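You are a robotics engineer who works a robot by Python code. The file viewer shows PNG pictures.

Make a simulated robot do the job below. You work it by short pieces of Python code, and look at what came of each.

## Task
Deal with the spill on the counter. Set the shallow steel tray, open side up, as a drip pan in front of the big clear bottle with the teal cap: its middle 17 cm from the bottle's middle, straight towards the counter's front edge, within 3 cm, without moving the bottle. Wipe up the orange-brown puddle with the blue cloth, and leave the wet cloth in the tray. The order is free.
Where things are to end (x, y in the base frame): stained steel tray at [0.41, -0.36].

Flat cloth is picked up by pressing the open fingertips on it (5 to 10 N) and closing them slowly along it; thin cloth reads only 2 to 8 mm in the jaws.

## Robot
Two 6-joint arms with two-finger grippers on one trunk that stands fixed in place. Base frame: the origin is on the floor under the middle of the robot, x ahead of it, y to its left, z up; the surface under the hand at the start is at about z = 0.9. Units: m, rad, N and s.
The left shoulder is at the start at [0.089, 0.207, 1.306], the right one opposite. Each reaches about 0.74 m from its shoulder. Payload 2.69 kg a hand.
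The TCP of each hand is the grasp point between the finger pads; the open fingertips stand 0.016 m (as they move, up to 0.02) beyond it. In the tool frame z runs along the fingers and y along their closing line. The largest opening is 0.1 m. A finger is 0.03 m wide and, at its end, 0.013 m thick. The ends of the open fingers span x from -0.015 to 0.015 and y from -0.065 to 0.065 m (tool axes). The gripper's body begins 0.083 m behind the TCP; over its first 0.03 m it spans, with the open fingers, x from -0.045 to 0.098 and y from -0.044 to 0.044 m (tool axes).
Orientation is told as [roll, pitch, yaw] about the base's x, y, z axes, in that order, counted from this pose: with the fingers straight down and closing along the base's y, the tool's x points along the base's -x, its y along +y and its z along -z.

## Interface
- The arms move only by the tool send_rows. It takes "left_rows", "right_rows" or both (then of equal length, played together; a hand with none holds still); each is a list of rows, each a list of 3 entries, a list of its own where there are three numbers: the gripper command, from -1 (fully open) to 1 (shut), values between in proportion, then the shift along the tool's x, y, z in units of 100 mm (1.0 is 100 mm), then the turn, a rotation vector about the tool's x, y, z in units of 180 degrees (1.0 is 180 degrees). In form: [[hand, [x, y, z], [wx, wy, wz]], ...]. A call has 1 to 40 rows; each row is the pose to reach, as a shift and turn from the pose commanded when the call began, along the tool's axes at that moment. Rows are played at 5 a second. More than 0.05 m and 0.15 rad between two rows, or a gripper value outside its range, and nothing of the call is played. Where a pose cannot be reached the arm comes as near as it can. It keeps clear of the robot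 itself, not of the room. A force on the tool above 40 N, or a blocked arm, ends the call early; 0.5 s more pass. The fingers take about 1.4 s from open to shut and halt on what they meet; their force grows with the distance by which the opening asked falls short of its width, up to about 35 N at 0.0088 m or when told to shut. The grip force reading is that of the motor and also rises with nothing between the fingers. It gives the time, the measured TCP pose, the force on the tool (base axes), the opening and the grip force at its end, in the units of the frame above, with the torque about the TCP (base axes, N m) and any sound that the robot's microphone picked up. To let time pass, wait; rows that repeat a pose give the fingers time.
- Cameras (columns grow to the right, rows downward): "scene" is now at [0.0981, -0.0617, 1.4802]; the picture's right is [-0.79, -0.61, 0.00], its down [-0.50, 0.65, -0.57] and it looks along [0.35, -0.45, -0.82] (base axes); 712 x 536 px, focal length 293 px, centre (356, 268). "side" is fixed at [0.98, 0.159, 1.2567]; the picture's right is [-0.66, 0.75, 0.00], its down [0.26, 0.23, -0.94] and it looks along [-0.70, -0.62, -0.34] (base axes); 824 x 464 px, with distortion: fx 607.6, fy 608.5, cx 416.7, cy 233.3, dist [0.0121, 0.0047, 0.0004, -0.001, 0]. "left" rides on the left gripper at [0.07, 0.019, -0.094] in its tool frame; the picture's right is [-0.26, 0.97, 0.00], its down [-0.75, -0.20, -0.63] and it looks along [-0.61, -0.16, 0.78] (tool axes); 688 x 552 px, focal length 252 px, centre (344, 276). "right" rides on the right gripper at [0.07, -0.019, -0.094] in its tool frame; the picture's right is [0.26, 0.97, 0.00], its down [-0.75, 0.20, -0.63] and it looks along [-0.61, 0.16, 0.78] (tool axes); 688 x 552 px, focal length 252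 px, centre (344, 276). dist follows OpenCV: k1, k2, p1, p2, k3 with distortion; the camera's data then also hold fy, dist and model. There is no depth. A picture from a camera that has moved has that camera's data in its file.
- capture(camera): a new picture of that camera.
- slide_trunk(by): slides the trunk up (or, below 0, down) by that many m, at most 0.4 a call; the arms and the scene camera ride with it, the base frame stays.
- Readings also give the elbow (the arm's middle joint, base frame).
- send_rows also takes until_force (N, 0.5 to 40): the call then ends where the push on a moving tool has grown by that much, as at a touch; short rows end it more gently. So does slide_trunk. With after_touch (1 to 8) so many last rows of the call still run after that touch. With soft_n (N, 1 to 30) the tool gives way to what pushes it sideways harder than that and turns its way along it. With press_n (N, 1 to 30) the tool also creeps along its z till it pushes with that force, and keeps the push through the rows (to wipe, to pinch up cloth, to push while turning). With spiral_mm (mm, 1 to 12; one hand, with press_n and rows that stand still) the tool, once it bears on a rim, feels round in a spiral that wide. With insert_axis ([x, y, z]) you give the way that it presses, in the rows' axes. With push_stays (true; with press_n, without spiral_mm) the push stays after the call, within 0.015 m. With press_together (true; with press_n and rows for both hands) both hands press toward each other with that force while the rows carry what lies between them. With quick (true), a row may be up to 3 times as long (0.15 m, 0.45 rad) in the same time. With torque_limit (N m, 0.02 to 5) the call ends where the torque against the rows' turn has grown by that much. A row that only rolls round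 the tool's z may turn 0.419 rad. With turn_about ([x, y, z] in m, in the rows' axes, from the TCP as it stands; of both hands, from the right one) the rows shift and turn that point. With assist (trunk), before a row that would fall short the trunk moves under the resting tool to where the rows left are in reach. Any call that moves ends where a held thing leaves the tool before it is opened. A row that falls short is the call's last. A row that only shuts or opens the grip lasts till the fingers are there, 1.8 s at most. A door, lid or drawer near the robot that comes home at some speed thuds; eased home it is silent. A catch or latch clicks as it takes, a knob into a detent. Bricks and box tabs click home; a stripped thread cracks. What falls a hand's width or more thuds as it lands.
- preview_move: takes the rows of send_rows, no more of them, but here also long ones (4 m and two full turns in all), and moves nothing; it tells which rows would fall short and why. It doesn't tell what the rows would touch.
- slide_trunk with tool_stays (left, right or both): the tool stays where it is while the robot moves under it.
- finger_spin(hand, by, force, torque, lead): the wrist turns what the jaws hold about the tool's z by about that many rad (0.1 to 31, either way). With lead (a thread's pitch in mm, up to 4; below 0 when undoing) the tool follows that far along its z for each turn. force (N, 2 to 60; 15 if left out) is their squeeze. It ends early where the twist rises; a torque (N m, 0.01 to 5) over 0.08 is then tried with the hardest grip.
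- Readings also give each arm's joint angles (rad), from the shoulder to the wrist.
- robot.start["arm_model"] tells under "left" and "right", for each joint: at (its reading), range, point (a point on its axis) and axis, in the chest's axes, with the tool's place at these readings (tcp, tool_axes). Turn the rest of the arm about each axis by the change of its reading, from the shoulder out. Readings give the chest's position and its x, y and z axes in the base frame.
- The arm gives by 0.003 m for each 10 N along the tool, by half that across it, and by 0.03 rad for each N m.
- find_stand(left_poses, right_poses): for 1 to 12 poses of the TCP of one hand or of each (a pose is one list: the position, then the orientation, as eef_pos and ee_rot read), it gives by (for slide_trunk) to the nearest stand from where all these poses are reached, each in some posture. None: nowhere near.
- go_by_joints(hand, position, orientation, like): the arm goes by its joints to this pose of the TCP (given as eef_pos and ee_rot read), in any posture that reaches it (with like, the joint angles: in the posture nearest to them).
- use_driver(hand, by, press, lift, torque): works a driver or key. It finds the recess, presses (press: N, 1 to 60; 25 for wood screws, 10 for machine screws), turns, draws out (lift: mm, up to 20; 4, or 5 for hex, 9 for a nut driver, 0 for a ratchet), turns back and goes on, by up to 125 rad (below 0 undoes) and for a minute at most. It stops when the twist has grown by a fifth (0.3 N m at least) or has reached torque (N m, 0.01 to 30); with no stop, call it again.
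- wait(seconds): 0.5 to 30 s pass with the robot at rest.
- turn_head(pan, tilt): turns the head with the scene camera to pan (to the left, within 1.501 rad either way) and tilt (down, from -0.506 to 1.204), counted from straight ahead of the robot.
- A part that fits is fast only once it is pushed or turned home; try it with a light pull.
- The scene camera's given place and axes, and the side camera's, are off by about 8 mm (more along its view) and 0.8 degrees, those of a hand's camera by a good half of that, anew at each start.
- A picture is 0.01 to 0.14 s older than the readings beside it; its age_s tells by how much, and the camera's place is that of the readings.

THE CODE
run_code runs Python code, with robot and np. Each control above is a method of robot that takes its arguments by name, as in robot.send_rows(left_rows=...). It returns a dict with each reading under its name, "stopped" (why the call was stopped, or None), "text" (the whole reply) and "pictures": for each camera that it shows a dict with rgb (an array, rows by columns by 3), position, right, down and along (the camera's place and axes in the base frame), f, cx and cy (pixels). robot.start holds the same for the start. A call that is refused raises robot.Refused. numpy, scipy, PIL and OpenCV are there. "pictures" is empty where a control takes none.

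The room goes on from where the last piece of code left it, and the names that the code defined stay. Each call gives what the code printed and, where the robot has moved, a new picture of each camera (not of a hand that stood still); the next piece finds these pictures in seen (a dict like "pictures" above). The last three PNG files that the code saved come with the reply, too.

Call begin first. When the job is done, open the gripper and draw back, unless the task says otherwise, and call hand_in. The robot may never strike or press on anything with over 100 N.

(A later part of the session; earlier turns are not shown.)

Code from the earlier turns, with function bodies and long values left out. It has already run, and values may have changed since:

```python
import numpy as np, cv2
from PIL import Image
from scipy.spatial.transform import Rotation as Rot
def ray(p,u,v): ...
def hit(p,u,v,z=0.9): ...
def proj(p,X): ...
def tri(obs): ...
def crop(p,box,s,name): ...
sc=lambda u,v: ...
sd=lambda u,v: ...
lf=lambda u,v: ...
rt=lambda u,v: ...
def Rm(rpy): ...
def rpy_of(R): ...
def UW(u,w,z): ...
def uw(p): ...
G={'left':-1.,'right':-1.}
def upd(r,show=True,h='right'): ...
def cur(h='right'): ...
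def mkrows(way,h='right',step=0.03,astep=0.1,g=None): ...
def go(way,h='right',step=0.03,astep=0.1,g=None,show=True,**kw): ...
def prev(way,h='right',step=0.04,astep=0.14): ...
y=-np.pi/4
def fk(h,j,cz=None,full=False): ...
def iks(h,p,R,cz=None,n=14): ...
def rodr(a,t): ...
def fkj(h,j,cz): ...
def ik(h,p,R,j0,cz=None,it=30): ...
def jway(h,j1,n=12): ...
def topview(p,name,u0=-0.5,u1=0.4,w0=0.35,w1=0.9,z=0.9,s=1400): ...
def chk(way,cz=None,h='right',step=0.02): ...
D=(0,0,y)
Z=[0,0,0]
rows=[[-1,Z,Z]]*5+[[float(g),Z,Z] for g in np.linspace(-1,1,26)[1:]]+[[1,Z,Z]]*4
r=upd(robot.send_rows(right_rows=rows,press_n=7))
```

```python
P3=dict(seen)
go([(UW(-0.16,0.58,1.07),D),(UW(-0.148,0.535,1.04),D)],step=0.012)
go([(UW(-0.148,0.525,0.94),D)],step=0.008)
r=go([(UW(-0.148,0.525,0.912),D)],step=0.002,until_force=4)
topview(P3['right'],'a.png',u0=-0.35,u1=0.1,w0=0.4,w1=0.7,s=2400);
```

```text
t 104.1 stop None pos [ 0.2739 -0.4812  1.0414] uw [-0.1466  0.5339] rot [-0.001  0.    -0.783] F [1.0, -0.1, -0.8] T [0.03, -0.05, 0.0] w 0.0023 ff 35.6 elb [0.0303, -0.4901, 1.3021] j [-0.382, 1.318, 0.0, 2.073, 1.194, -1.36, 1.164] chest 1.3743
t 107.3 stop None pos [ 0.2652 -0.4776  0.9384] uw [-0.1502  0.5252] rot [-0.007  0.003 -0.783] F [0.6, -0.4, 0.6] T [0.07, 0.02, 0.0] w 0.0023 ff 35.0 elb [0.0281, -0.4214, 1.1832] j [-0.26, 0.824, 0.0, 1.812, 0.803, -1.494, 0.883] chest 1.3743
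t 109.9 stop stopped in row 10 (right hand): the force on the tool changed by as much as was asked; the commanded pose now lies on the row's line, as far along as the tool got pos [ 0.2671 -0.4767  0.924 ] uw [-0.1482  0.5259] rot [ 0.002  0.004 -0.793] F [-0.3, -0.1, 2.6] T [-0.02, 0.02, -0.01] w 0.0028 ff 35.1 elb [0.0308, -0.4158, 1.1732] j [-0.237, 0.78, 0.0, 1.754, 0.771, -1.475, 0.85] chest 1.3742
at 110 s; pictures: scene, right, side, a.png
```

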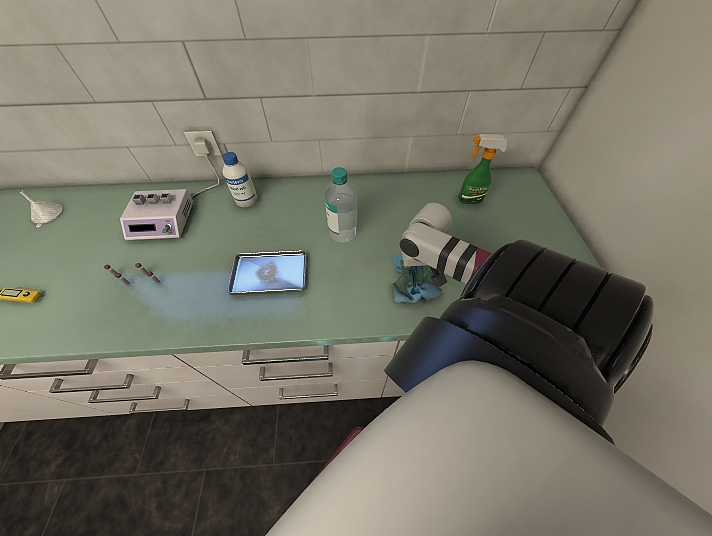

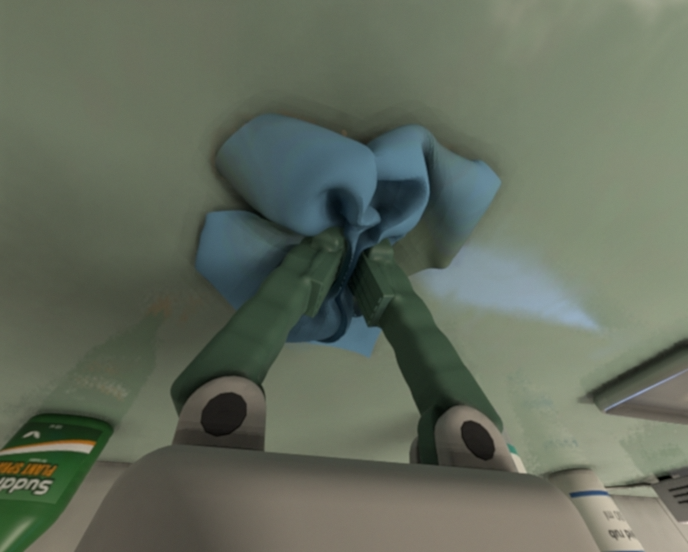

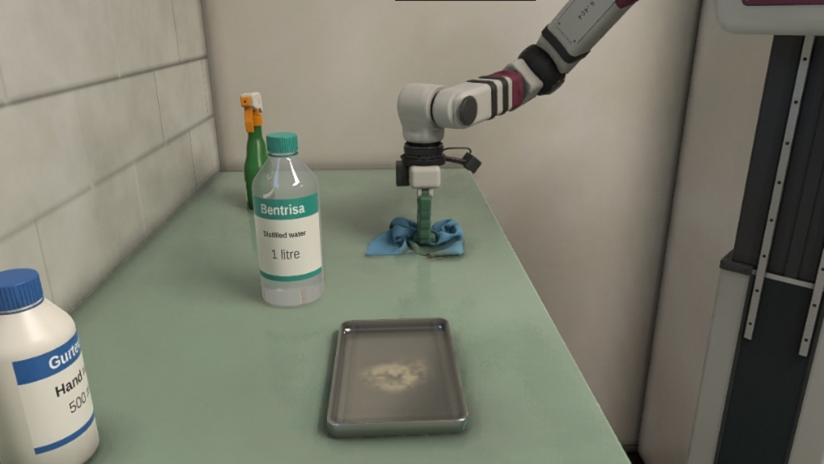

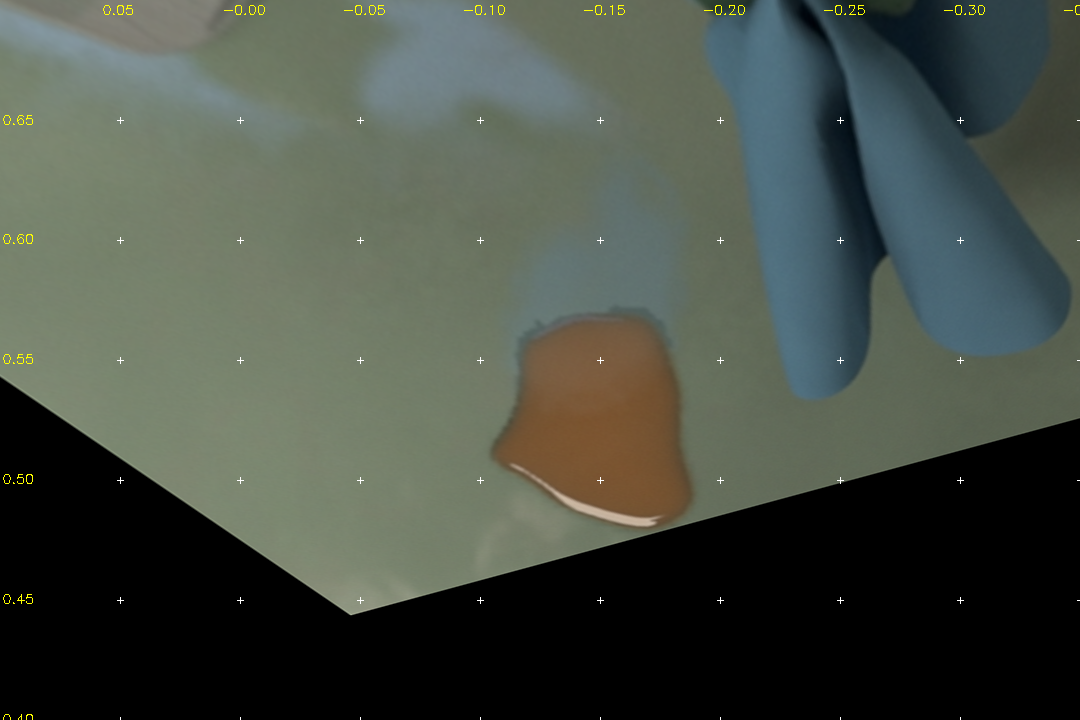

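```python
z0=cur()[0][2]
way=[]
for t in np.linspace(0,1,39)[1:]:
    th=t*2*np.pi*2.0; rad=0.036*min(1,t*2.2)
    way.append((UW(-0.148+rad*np.cos(th),0.525+1.1*rad*np.sin(th),z0),D))
r=go(way,step=0.03,press_n=5)
```

```text
t 122.0 stop None pos [ 0.2942 -0.4501  0.9197] uw [-0.1102  0.5263] rot [-0.001 -0.005 -0.782] F [-1.0, 0.6, 4.3] T [0.01, 0.05, -0.01] w 0.0021 ff 34.4 elb [0.0549, -0.3916, 1.1502] j [-0.155, 0.668, 0.0, 1.745, 0.658, -1.555, 0.845] chest 1.3746
at 122 s; pictures: scene, right, side
```

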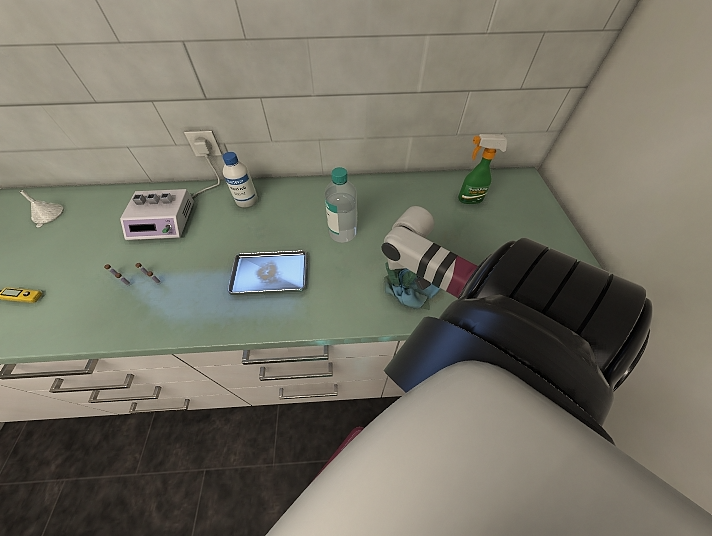

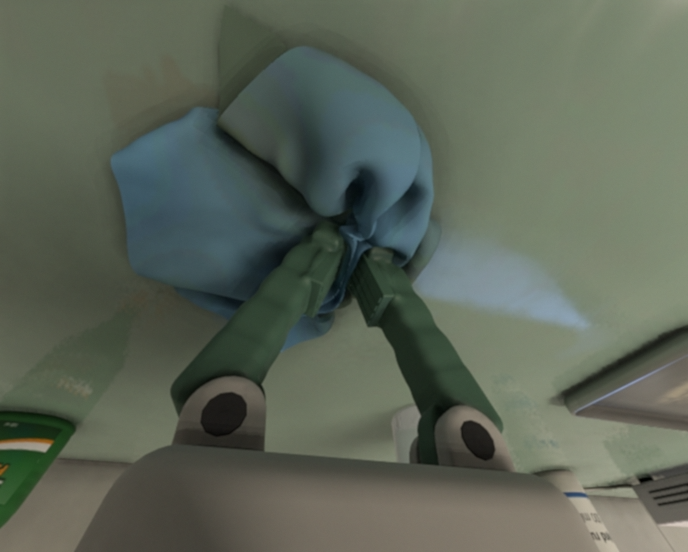

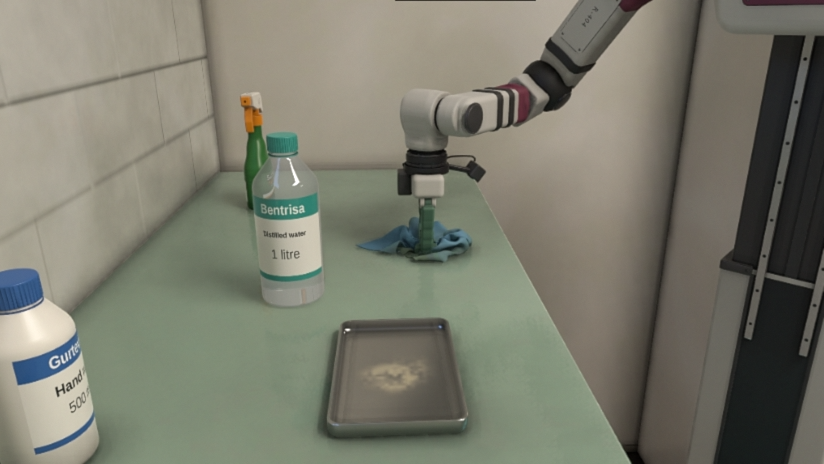

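```python
go([(UW(-0.12,0.53,0.99),D),(UW(-0.15,0.57,1.06),D)],step=0.01)
go([(UW(-0.27,0.625,1.085),D)],step=0.012)
p=robot.capture(camera='right')['pictures']['right']
topview(p,'a.png',u0=-0.35,u1=0.1,w0=0.4,w1=0.7,s=2400);
p=robot.capture(camera='scene')['pictures']['scene']
topview(p,'b.png',u0=-0.35,u1=0.1,w0=0.37,w1=0.7,s=2400);
```

```text
t 126.1 stop None pos [ 0.2961 -0.5084  1.0567] uw [-0.1501  0.5689] rot [ 0.     0.002 -0.783] F [0.2, 0.5, -0.2] T [0.01, 0.02, 0.01] w 0.0021 ff 34.1 elb [0.0502, -0.4948, 1.3132] j [-0.288, 1.36, 0.0, 1.946, 1.286, -1.388, 1.07] chest 1.3749
t 129.1 stop None pos [ 0.2506 -0.6324  1.0847] uw [-0.27    0.6244] rot [ 0.002  0.002 -0.783] F [0.0, -1.6, -0.1] T [0.03, -0.04, 0.01] w 0.0021 ff 33.4 elb [0.0549, -0.499, 1.3744] j [-0.393, 1.576, 0.0, 1.468, 1.642, -1.201, 0.548] chest 1.3749
at 130 s; pictures: scene, right, side, a.png, b.png
```

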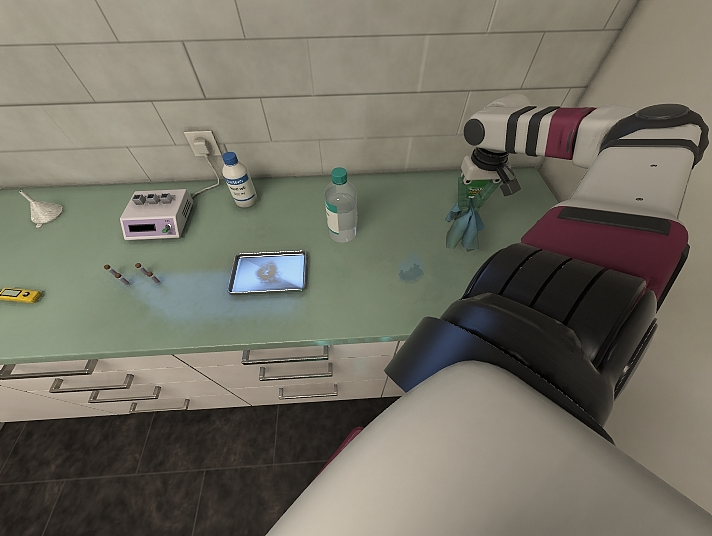

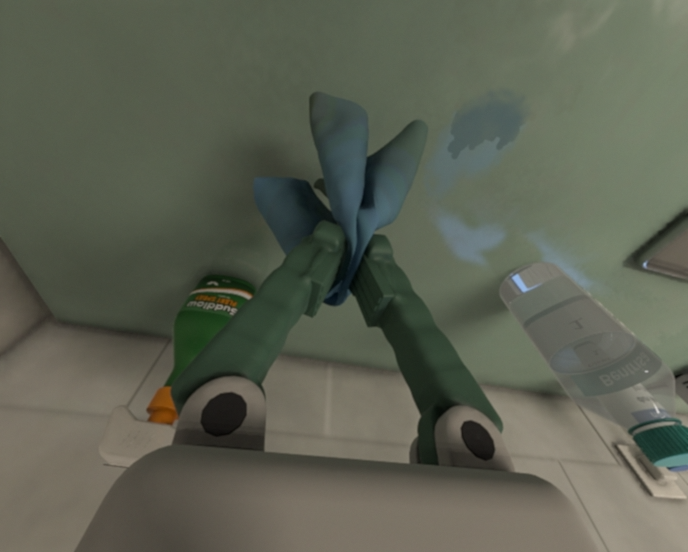

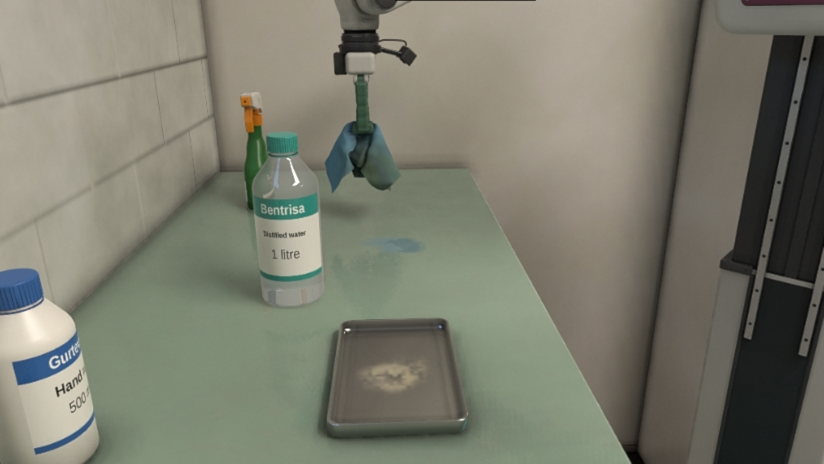

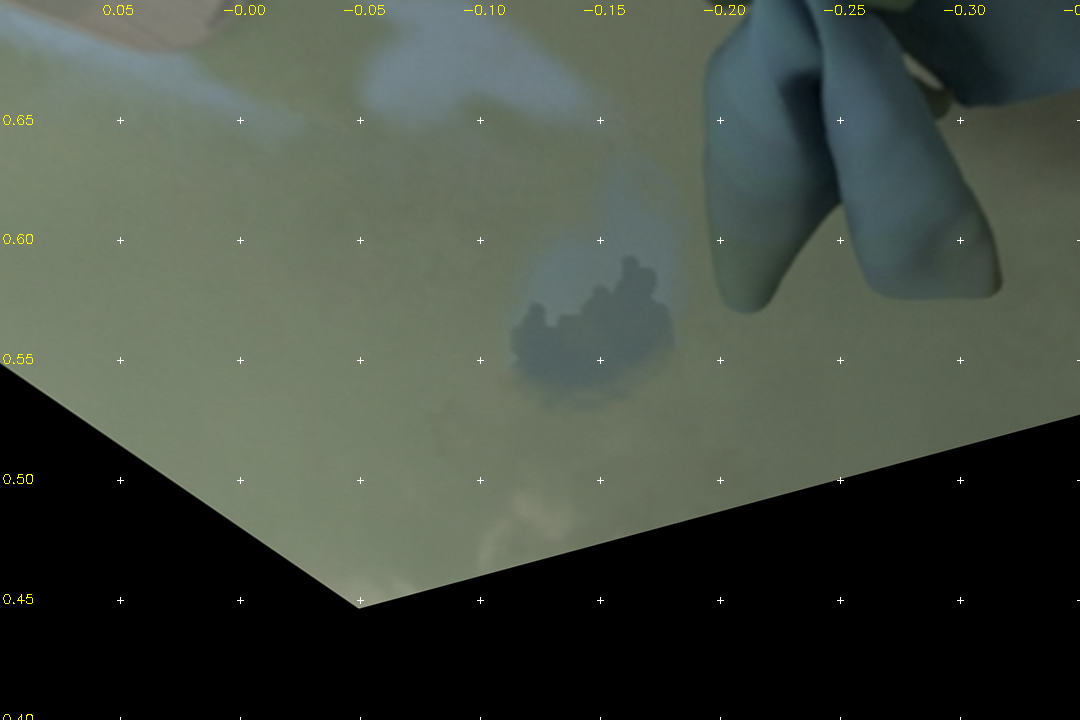

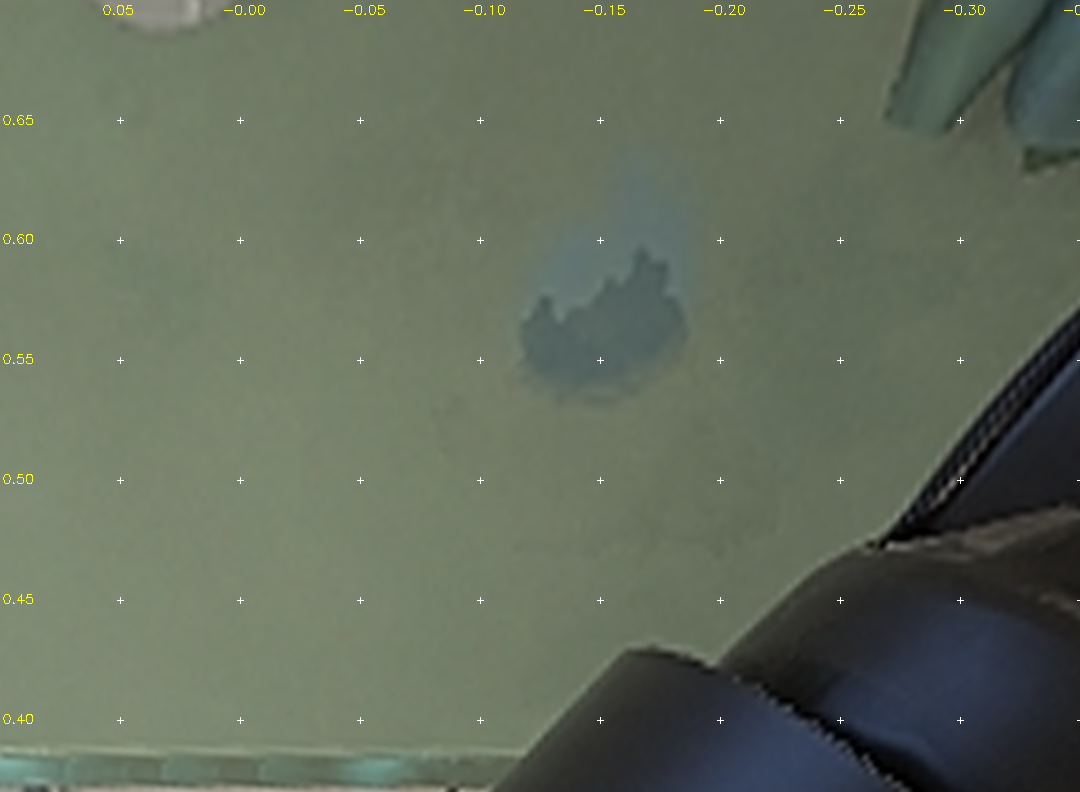

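```python
def diffv(pa,pb,name,gain=8,**k):
    kk=dict(u0=-0.35,u1=0.1,w0=0.37,w1=0.7,s=2400);kk.update(k)
    a=cv2.GaussianBlur(topview(pa,None,**kk).astype('f4'),(0,0),4)+1;b=cv2.GaussianBlur(topview(pb,None,**kk).astype('f4'),(0,0),4)+1
    r_=np.log(b/a);r_-=np.median(r_.reshape(-1,3)[(a.min(-1)>30).ravel()],0)
    im=np.clip(128+r_*128*gain,0,255).astype('u1');m=(topview(pa,None,**kk)[...,:2].min(-1)==255);im[m]=(255,255,0)
    Image.fromarray(im).save(name)
diffv(P3['scene'],seen['scene'],'a.png');diffv(P3['right'],seen['right'],'b.png');diffv(P3['side'],seen['side'],'c.png')
```

```text
at 130 s; pictures: a.png, b.png, c.png
```

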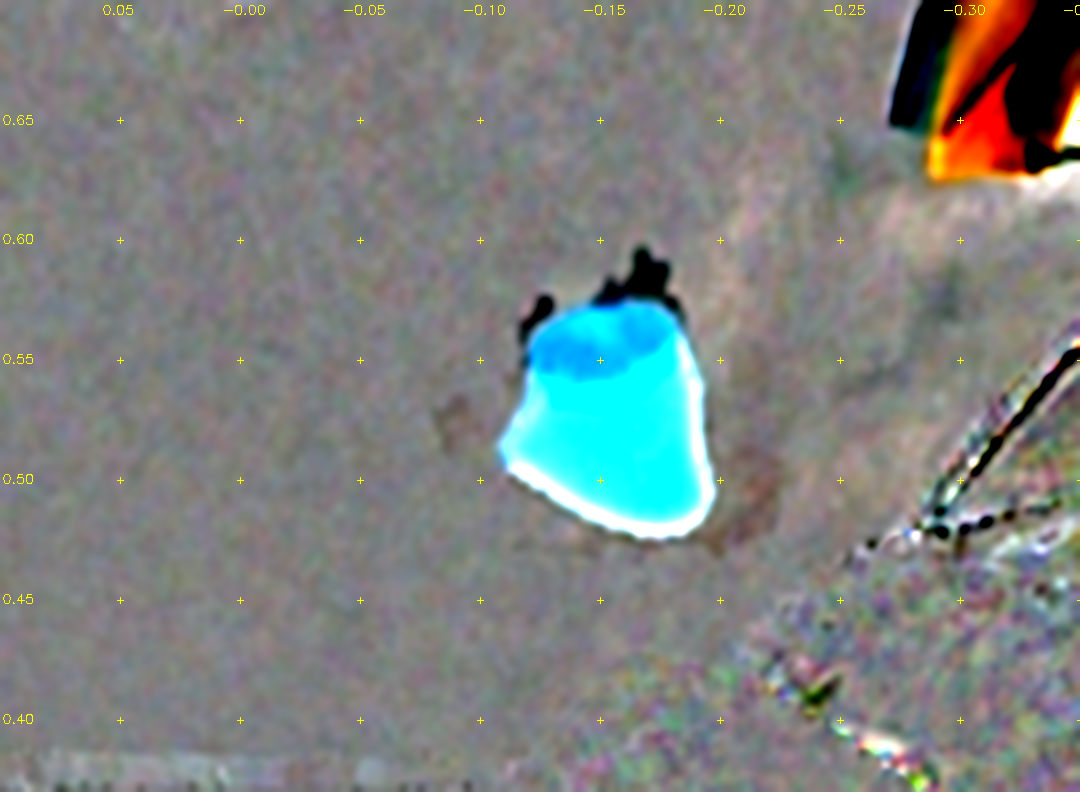

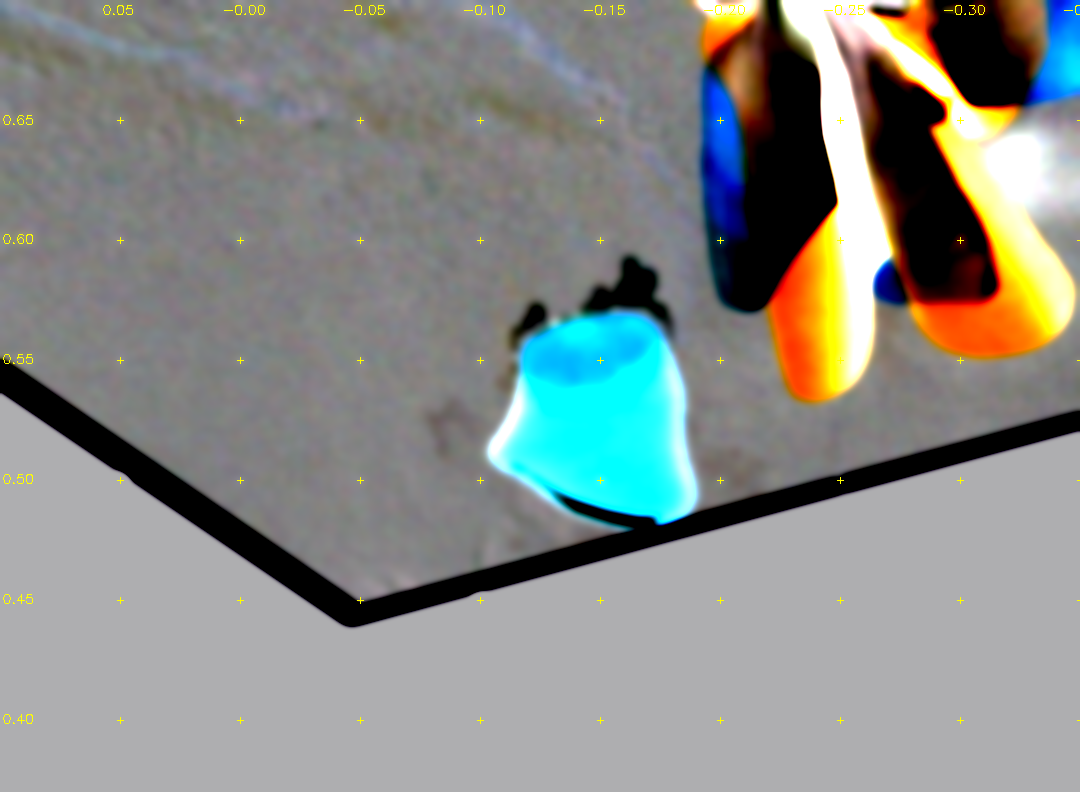

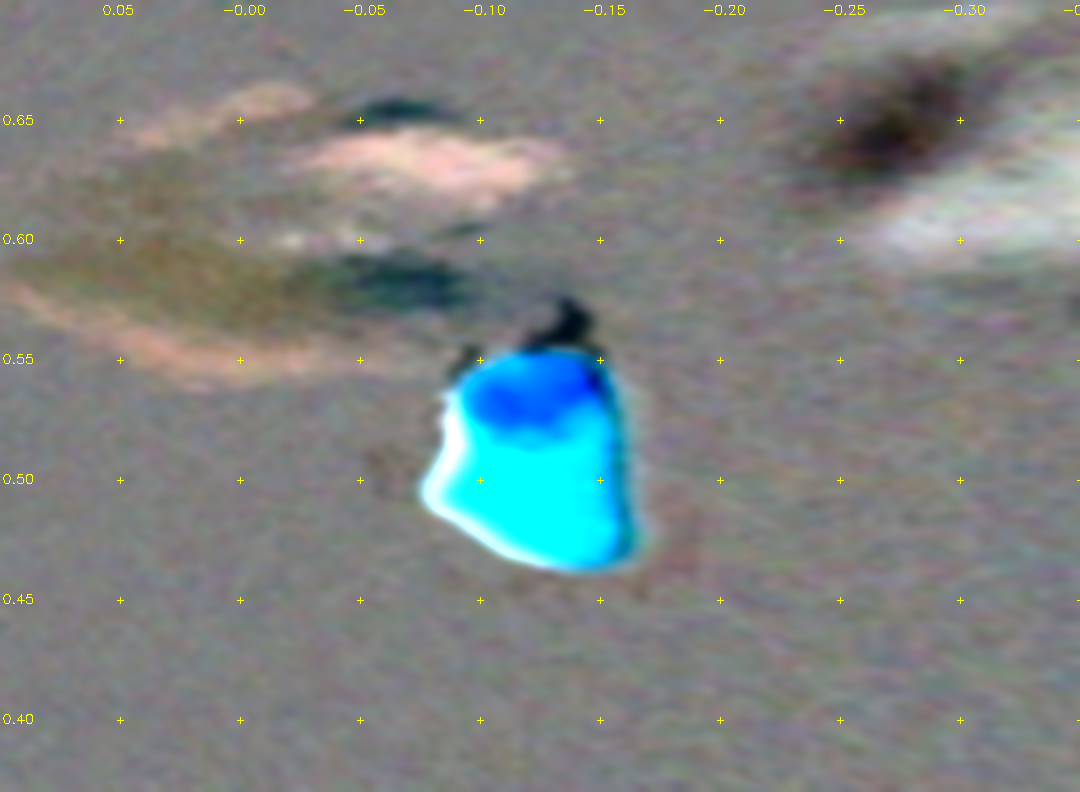

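```python
P4=dict(seen)
go([(UW(-0.2,0.59,1.06),D),(UW(-0.2,0.56,1.02),D)],step=0.015)
go([(UW(-0.215,0.55,0.942),D)],step=0.008)
r=go([(UW(-0.215,0.55,0.912),D)],step=0.002,until_force=4)
z0=cur()[0][2]
def strokes(pts,n=6):
    z=cur()[0][2]
    return go([(UW(u,w,z),D) for u,w in pts],step=0.013,press_n=n)
strokes([(-0.218,0.47),(-0.198,0.47),(-0.198,0.595),(-0.178,0.595),(-0.178,0.47),(-0.16,0.47)])
strokes([(-0.16,0.6),(-0.14,0.6),(-0.14,0.47),(-0.12,0.47),(-0.12,0.585)])
```

```text
t 136.5 stop None pos [ 0.2552 -0.5389  1.0204] uw [-0.2006  0.5615] rot [-0.002  0.    -0.793] F [-0.3, 0.6, -0.7] T [0.02, 0.01, -0.01] w 0.0028 ff 35.4 elb [0.0272, -0.487, 1.3142] j [-0.436, 1.339, 0.0, 1.855, 1.255, -1.229, 0.953] chest 1.3749
t 139.3 stop None pos [ 0.2352 -0.5405  0.9434] uw [-0.2159  0.5485] rot [-0.002 -0.004 -0.785] F [0.0, 0.0, 0.6] T [0.0, -0.02, -0.03] w 0.0023 ff 34.2 elb [0.0149, -0.4544, 1.2291] j [-0.351, 1.014, 0.0, 1.672, 1.0, -1.288, 0.77] chest 1.3749
t 142.3 stop stopped in row 12 (right hand): the force on the tool changed by as much as was asked; the commanded pose now lies on the row's line, as far along as the tool got pos [ 0.2369 -0.5409  0.9275] uw [-0.215  0.55 ] rot [-0.002 -0.005 -0.785] F [0.4, -0.7, 2.2] T [-0.02, -0.02, 0.01] w 0.0023 ff 35.1 elb [0.0251, -0.4451, 1.212] j [-0.305, 0.949, 0.0, 1.593, 0.953, -1.29, 0.714] chest 1.3749
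t 149.4 stop None pos [ 0.2186 -0.446   0.9201] uw [-0.1608  0.4699] rot [-0.003  0.    -0.784] F [-0.3, -2.2, 4.3] T [-0.06, 0.03, -0.01] w 0.0023 ff 35.4 elb [-0.0209, -0.4018, 1.1759] j [-0.421, 0.737, 0.0, 1.943, 0.696, -1.45, 0.908] chest 1.3738
t 157.0 stop None pos [ 0.3303 -0.4988  0.9196] uw [-0.1191  0.5863] rot [ 0.007  0.006 -0.783] F [-0.6, 1.4, 4.9] T [0.03, 0.04, 0.01] w 0.0023 ff 34.8 elb [0.104, -0.4059, 1.1624] j [0.023, 0.74, 0.0, 1.438, 0.752, -1.494, 0.7] chest 1.3737
at 157 s; pictures: scene, right, side
```

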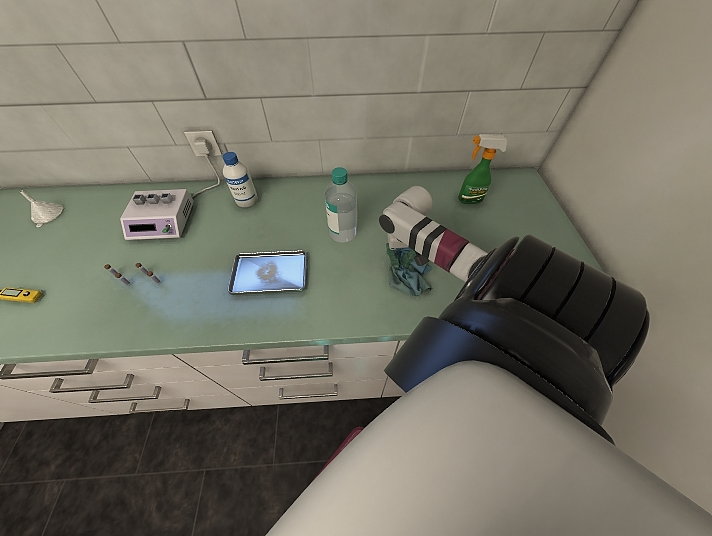

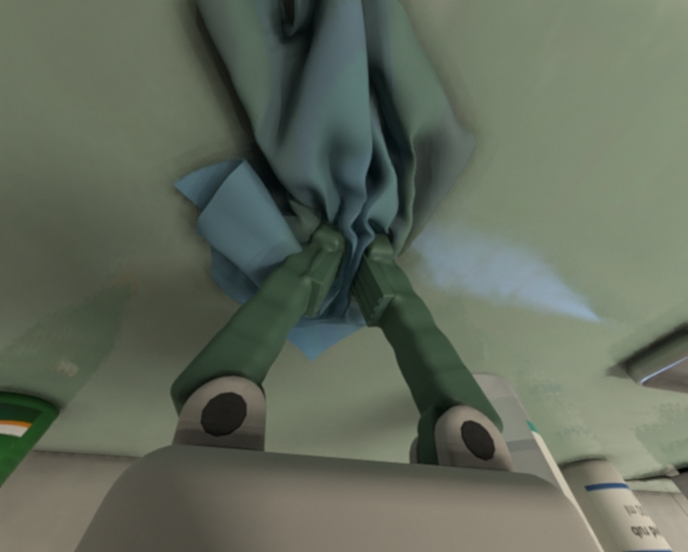

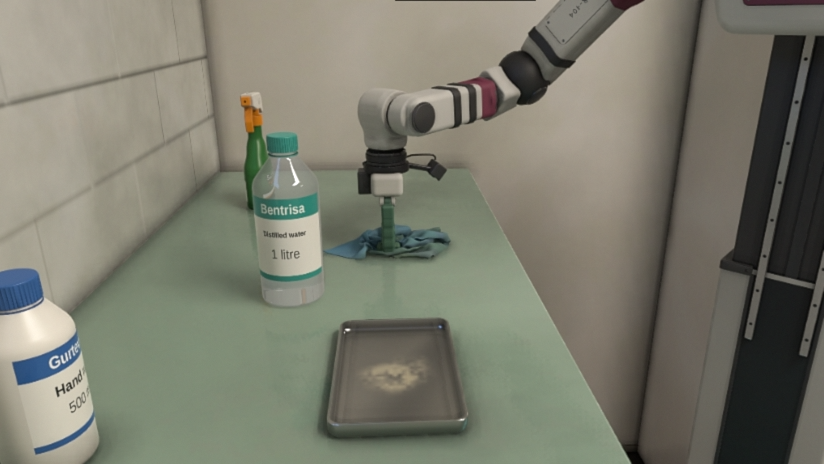

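```python
strokes([(-0.102,0.57),(-0.102,0.475),(-0.083,0.49),(-0.083,0.545),(-0.15,0.545)])
go([(UW(-0.15,0.545,0.99),D),(UW(-0.16,0.575,1.06),D)],step=0.01)
go([(UW(-0.27,0.625,1.085),D)],step=0.012)
pp={c:robot.capture(camera=c)['pictures'][c] for c in ['scene','right']}
diffv(P3['scene'],pp['scene'],'a.png');diffv(P4['scene'],pp['scene'],'b.png')
topview(pp['right'],'c.png',u0=-0.35,u1=0.1,w0=0.4,w1=0.7,s=2400);
```

```text
t 162.1 stop None pos [ 0.2794 -0.4907  0.92  ] uw [-0.1494  0.5445] rot [ 0.002 -0.004 -0.788] F [0.3, 1.9, 6.3] T [0.06, 0.0, -0.04] w 0.0023 ff 35.2 elb [0.0487, -0.4149, 1.1742] j [-0.182, 0.784, 0.0, 1.651, 0.78, -1.45, 0.792] chest 1.3757
t 165.9 stop None pos [ 0.2938 -0.5208  1.0573] uw [-0.1605  0.576 ] rot [ 0.001  0.004 -0.784] F [0.8, 0.0, -0.7] T [0.02, -0.02, 0.0] w 0.0023 ff 35.4 elb [0.0516, -0.4969, 1.3161] j [-0.286, 1.372, 0.0, 1.897, 1.311, -1.374, 1.023] chest 1.3745
t 168.7 stop None pos [ 0.2483 -0.6305  1.0844] uw [-0.2703  0.6214] rot [-0.006  0.    -0.791] F [0.0, 0.6, 0.1] T [-0.01, -0.03, 0.0] w 0.0027 ff 35.7 elb [0.0549, -0.5007, 1.3769] j [-0.426, 1.595, 0.0, 1.494, 1.649, -1.173, 0.576] chest 1.3757
at 169 s; pictures: scene, right, side, a.png, b.png, c.png
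```

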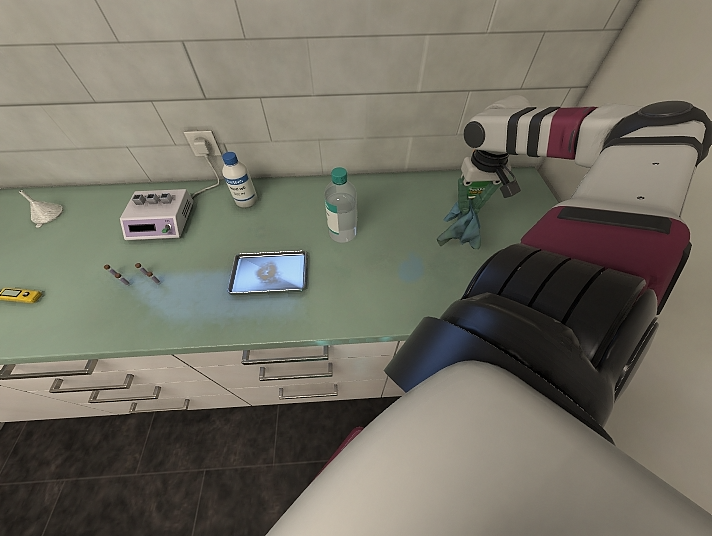

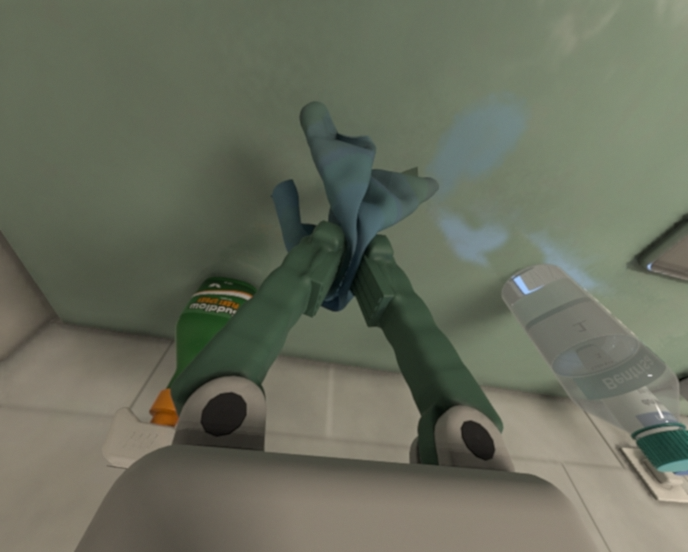

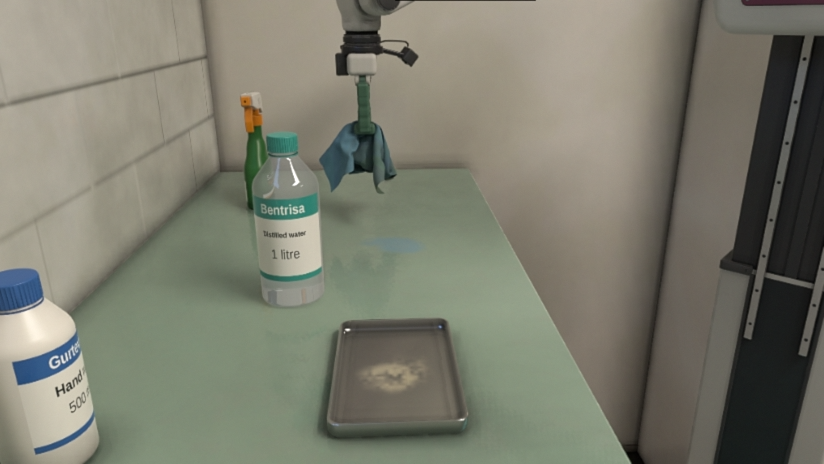

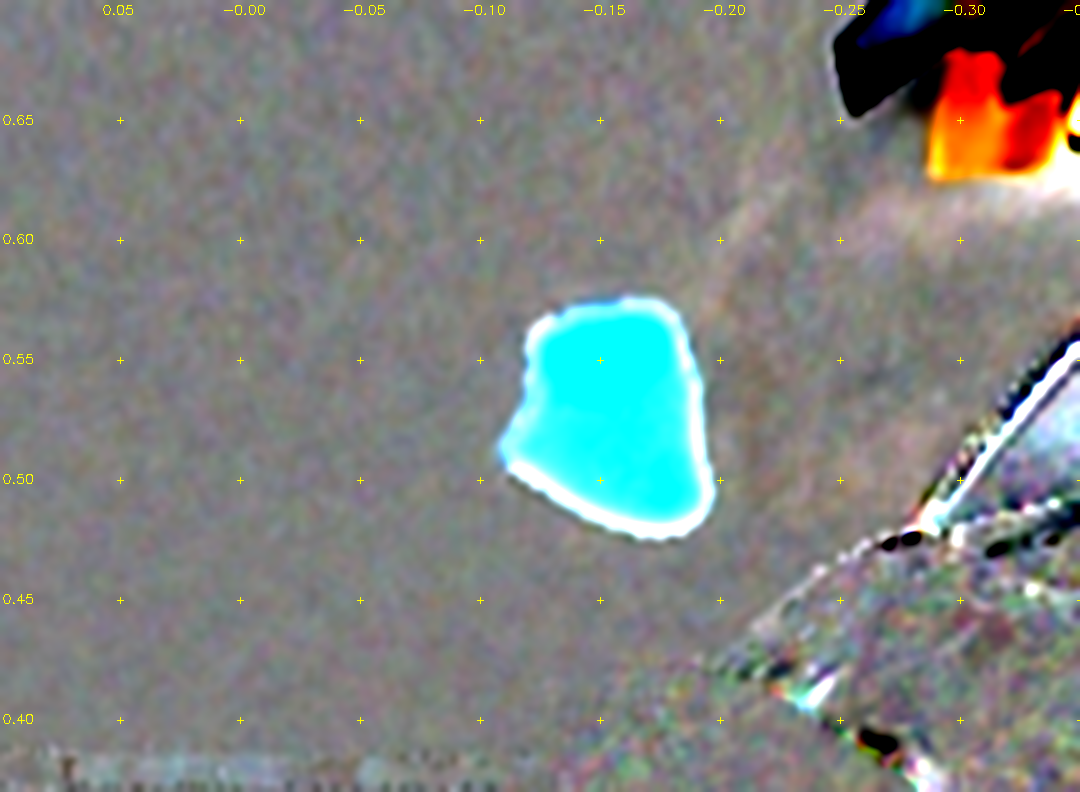

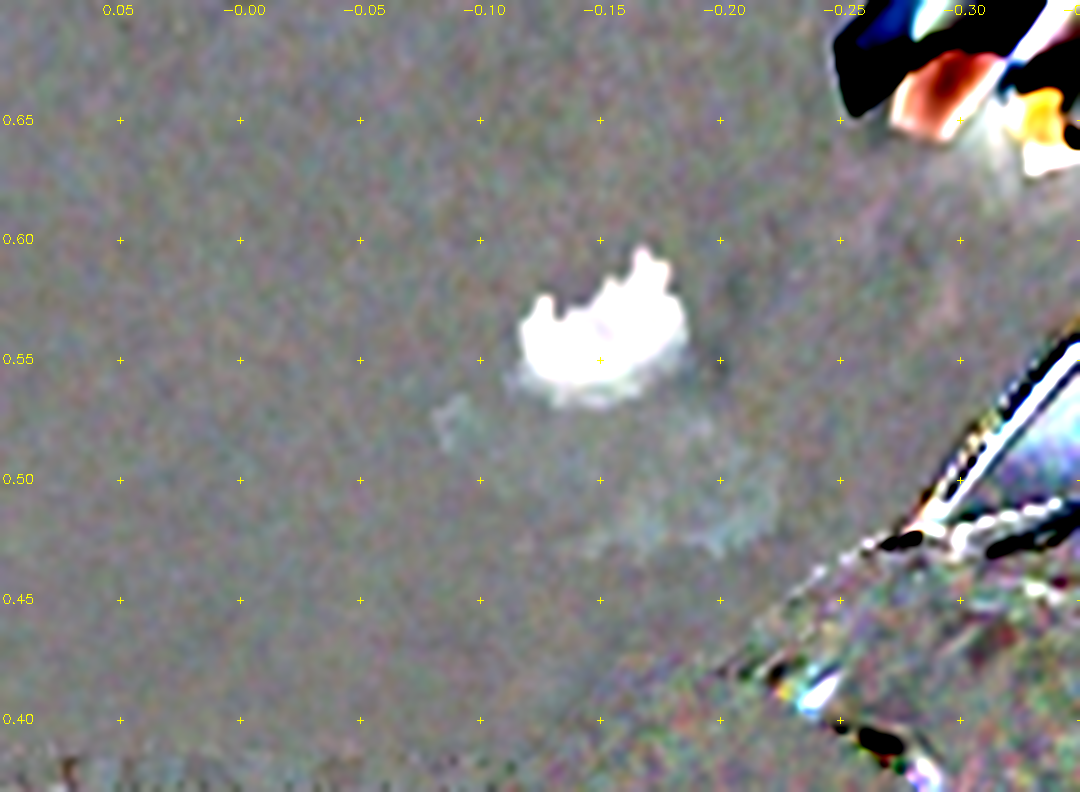

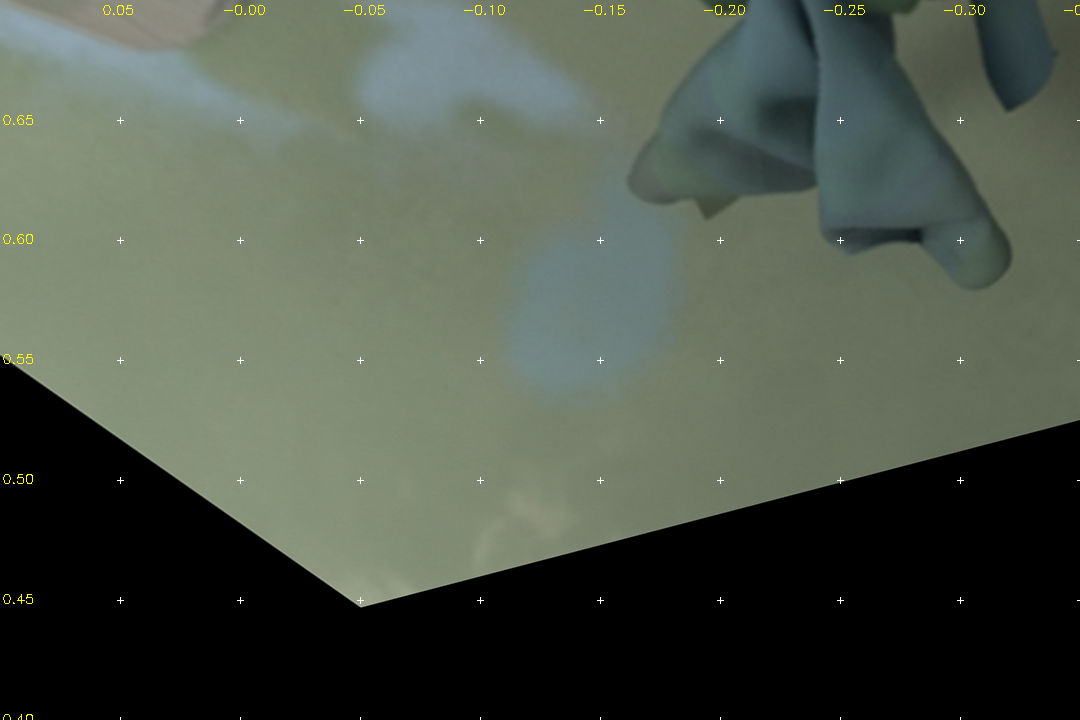

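```python
def RT(yaw,tilt=0,az=0):
    # tool down with yaw, then leaned so that it points outward toward azimuth az (base frame)
    ax=np.array([np.sin(az),-np.cos(az),0])
    return Rot.from_rotvec(ax*tilt).as_matrix()@Rm((0,0,yaw))
way1=[(UW(-0.17,0.58,1.07),RT(y,0.1,-0.6)),(UW(-0.08,0.545,1.07),RT(y+0.5,0.3,-0.5)),(UW(0.04,0.535,1.07),RT(y+1.1,0.45,-0.3)),(UW(0.15,0.55,1.07),RT(-y,0.42,-0.1)),(UW(0.248,0.579,1.07),RT(-y,0.3,0))]
chk(way1+[(UW(0.248,0.579,1.0),RT(-y,0.3,0)),(UW(0.248,0.579,0.935),RT(-y,0.3,0)),(UW(0.27,0.579,0.935),RT(-y,0.3,0))])
prev(way1,step=0.02)
```

```text
[-0.17  0.58  1.07] [-0.49  1.56  0.    1.97  1.31 -1.07  1.12] err 0.0001 elb [-0.32  0.38  1.37]
[-0.08   0.545  1.07 ] [-0.29  1.1   0.    2.29  0.79 -1.5   0.83] err 0.0001 elb [-0.31  0.36  1.25]
[0.04  0.535 1.07 ] [ 0.08  0.39  0.    2.24  0.24 -1.87 -0.11] err 0.0000 elb [-0.14  0.31  1.11]
[0.15 0.55 1.07] [ 0.38  0.17  0.    1.9   0.11 -1.85 -0.65] err 0.0000 elb [-0.03  0.33  1.12]
[0.248 0.579 1.07 ] [ 0.74  0.12  0.    1.32  0.13 -1.73 -0.6 ] err 0.0000 elb [0.05 0.36 1.18]
[0.248 0.579 1.   ] [ 0.69  0.09  0.    1.12  0.09 -1.48 -0.63] err 0.0000 elb [0.05 0.35 1.17]
[0.248 0.579 0.935] [ 0.71  0.07  0.    0.81  0.08 -1.19 -0.64] err 0.0000 elb [0.06 0.35 1.17]
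[0.27  0.579 0.935] [ 0.82  0.05  0.    0.61  0.08 -1.09 -0.61] err 0.0001 elb [0.08 0.35 1.2 ]
every row is in reach
at 173 s; pictures: scene, side
```

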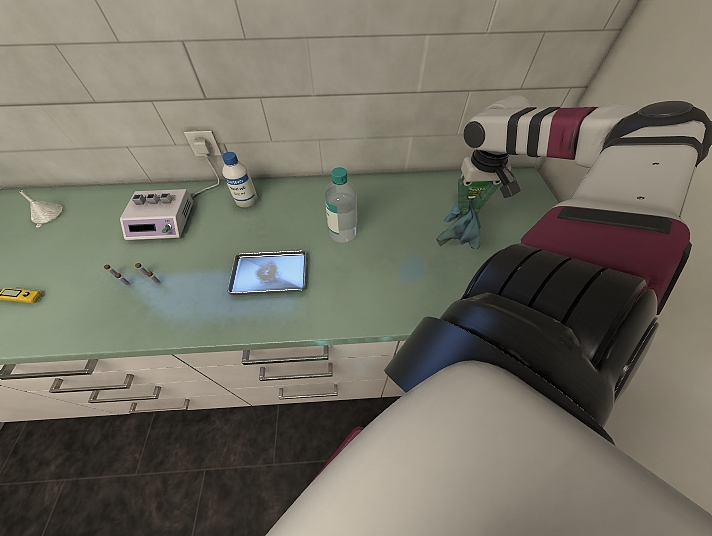

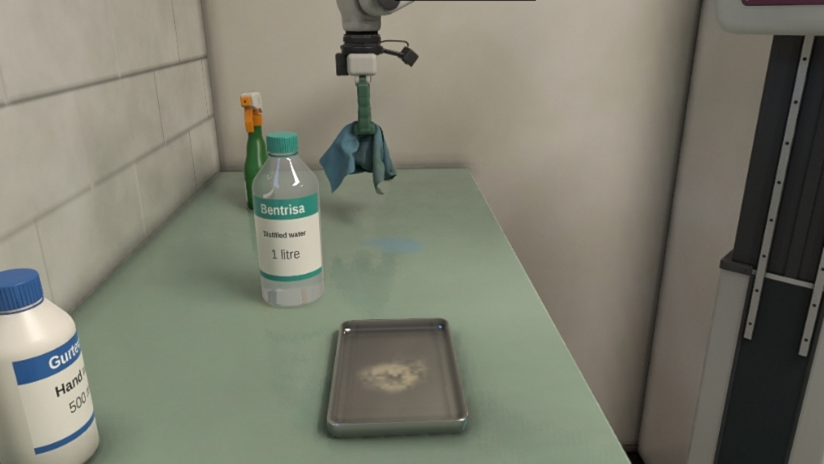

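```python
go(way1[:3],step=0.015,astep=0.07)
go(way1[3:],step=0.015,astep=0.07)
upd(robot.wait(seconds=1))
```

```text
t 182.7 stop None pos [ 0.4073 -0.3495  1.0722] uw [0.0409 0.5351] rot [-0.273 -0.37   0.368] F [0.0, -0.2, 1.1] T [0.0, -0.01, 0.01] w 0.0005 ff 31.5 elb [0.122, -0.3225, 1.1123] j [0.082, 0.398, 0.0, 2.248, 0.246, -1.874, -0.108] chest 1.3743
t 186.5 stop None pos [ 0.5826 -0.2362  1.0688] uw [0.2449 0.579 ] rot [-0.213 -0.205  0.809] F [-0.1, -0.8, 0.1] T [0.0, -0.03, -0.01] w 0.0009 ff 35.2 elb [0.2956, -0.2186, 1.179] j [0.738, 0.122, 0.0, 1.325, 0.124, -1.737, -0.602] chest 1.3743
t 187.6 stop None pos [ 0.5827 -0.2366  1.0688] uw [0.2447 0.5793] rot [-0.213 -0.205  0.809] F [0.1, 0.2, 0.0] T [0.02, 0.0, -0.02] w 0.0009 ff 35.7 elb [0.2914, -0.2182, 1.1805] j [0.737, 0.124, 0.0, 1.326, 0.124, -1.737, -0.602] chest 1.3743
at 188 s; pictures: scene, right, side
```

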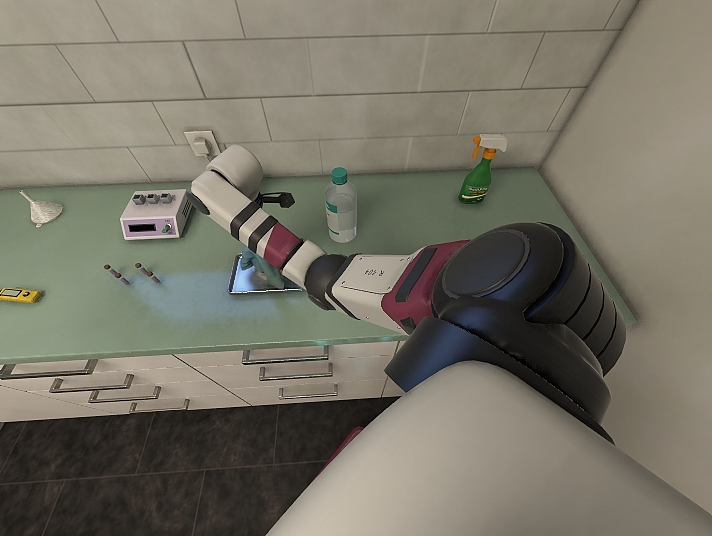

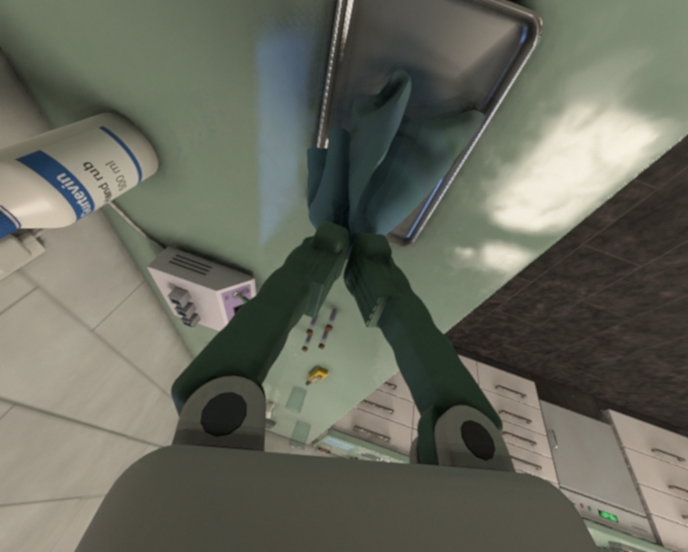

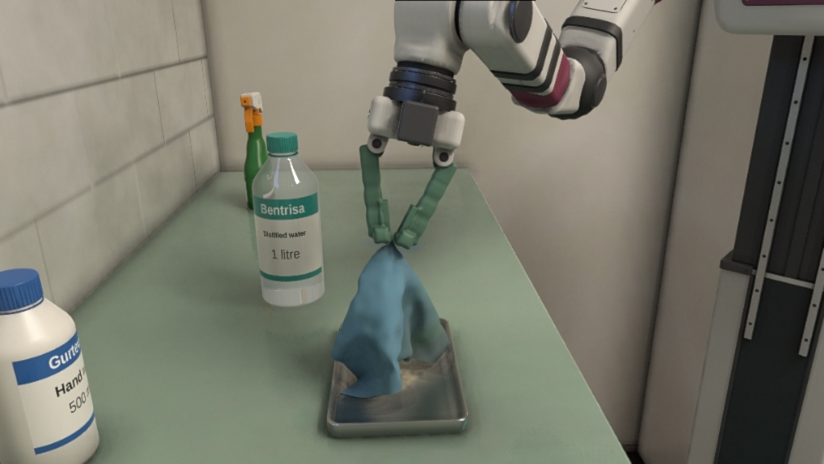

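```python
go([(UW(0.247,0.574,1.035),RT(-y,0.3,0))],step=0.006)
crop(robot.capture(camera='side')['pictures']['side'],(300,220,500,450),4,'a.png')
```

```text
t 193.2 stop None pos [ 0.5828 -0.2299  1.034 ] uw [0.2495 0.5747] rot [-0.215 -0.214  0.807] F [-0.4, 0.4, 0.8] T [0.01, 0.03, -0.01] w 0.0009 ff 34.7 elb [0.2849, -0.2136, 1.1748] j [0.698, 0.093, 0.0, 1.253, 0.094, -1.62, -0.609] chest 1.3743
at 194 s; pictures: scene, right, side, a.png
```

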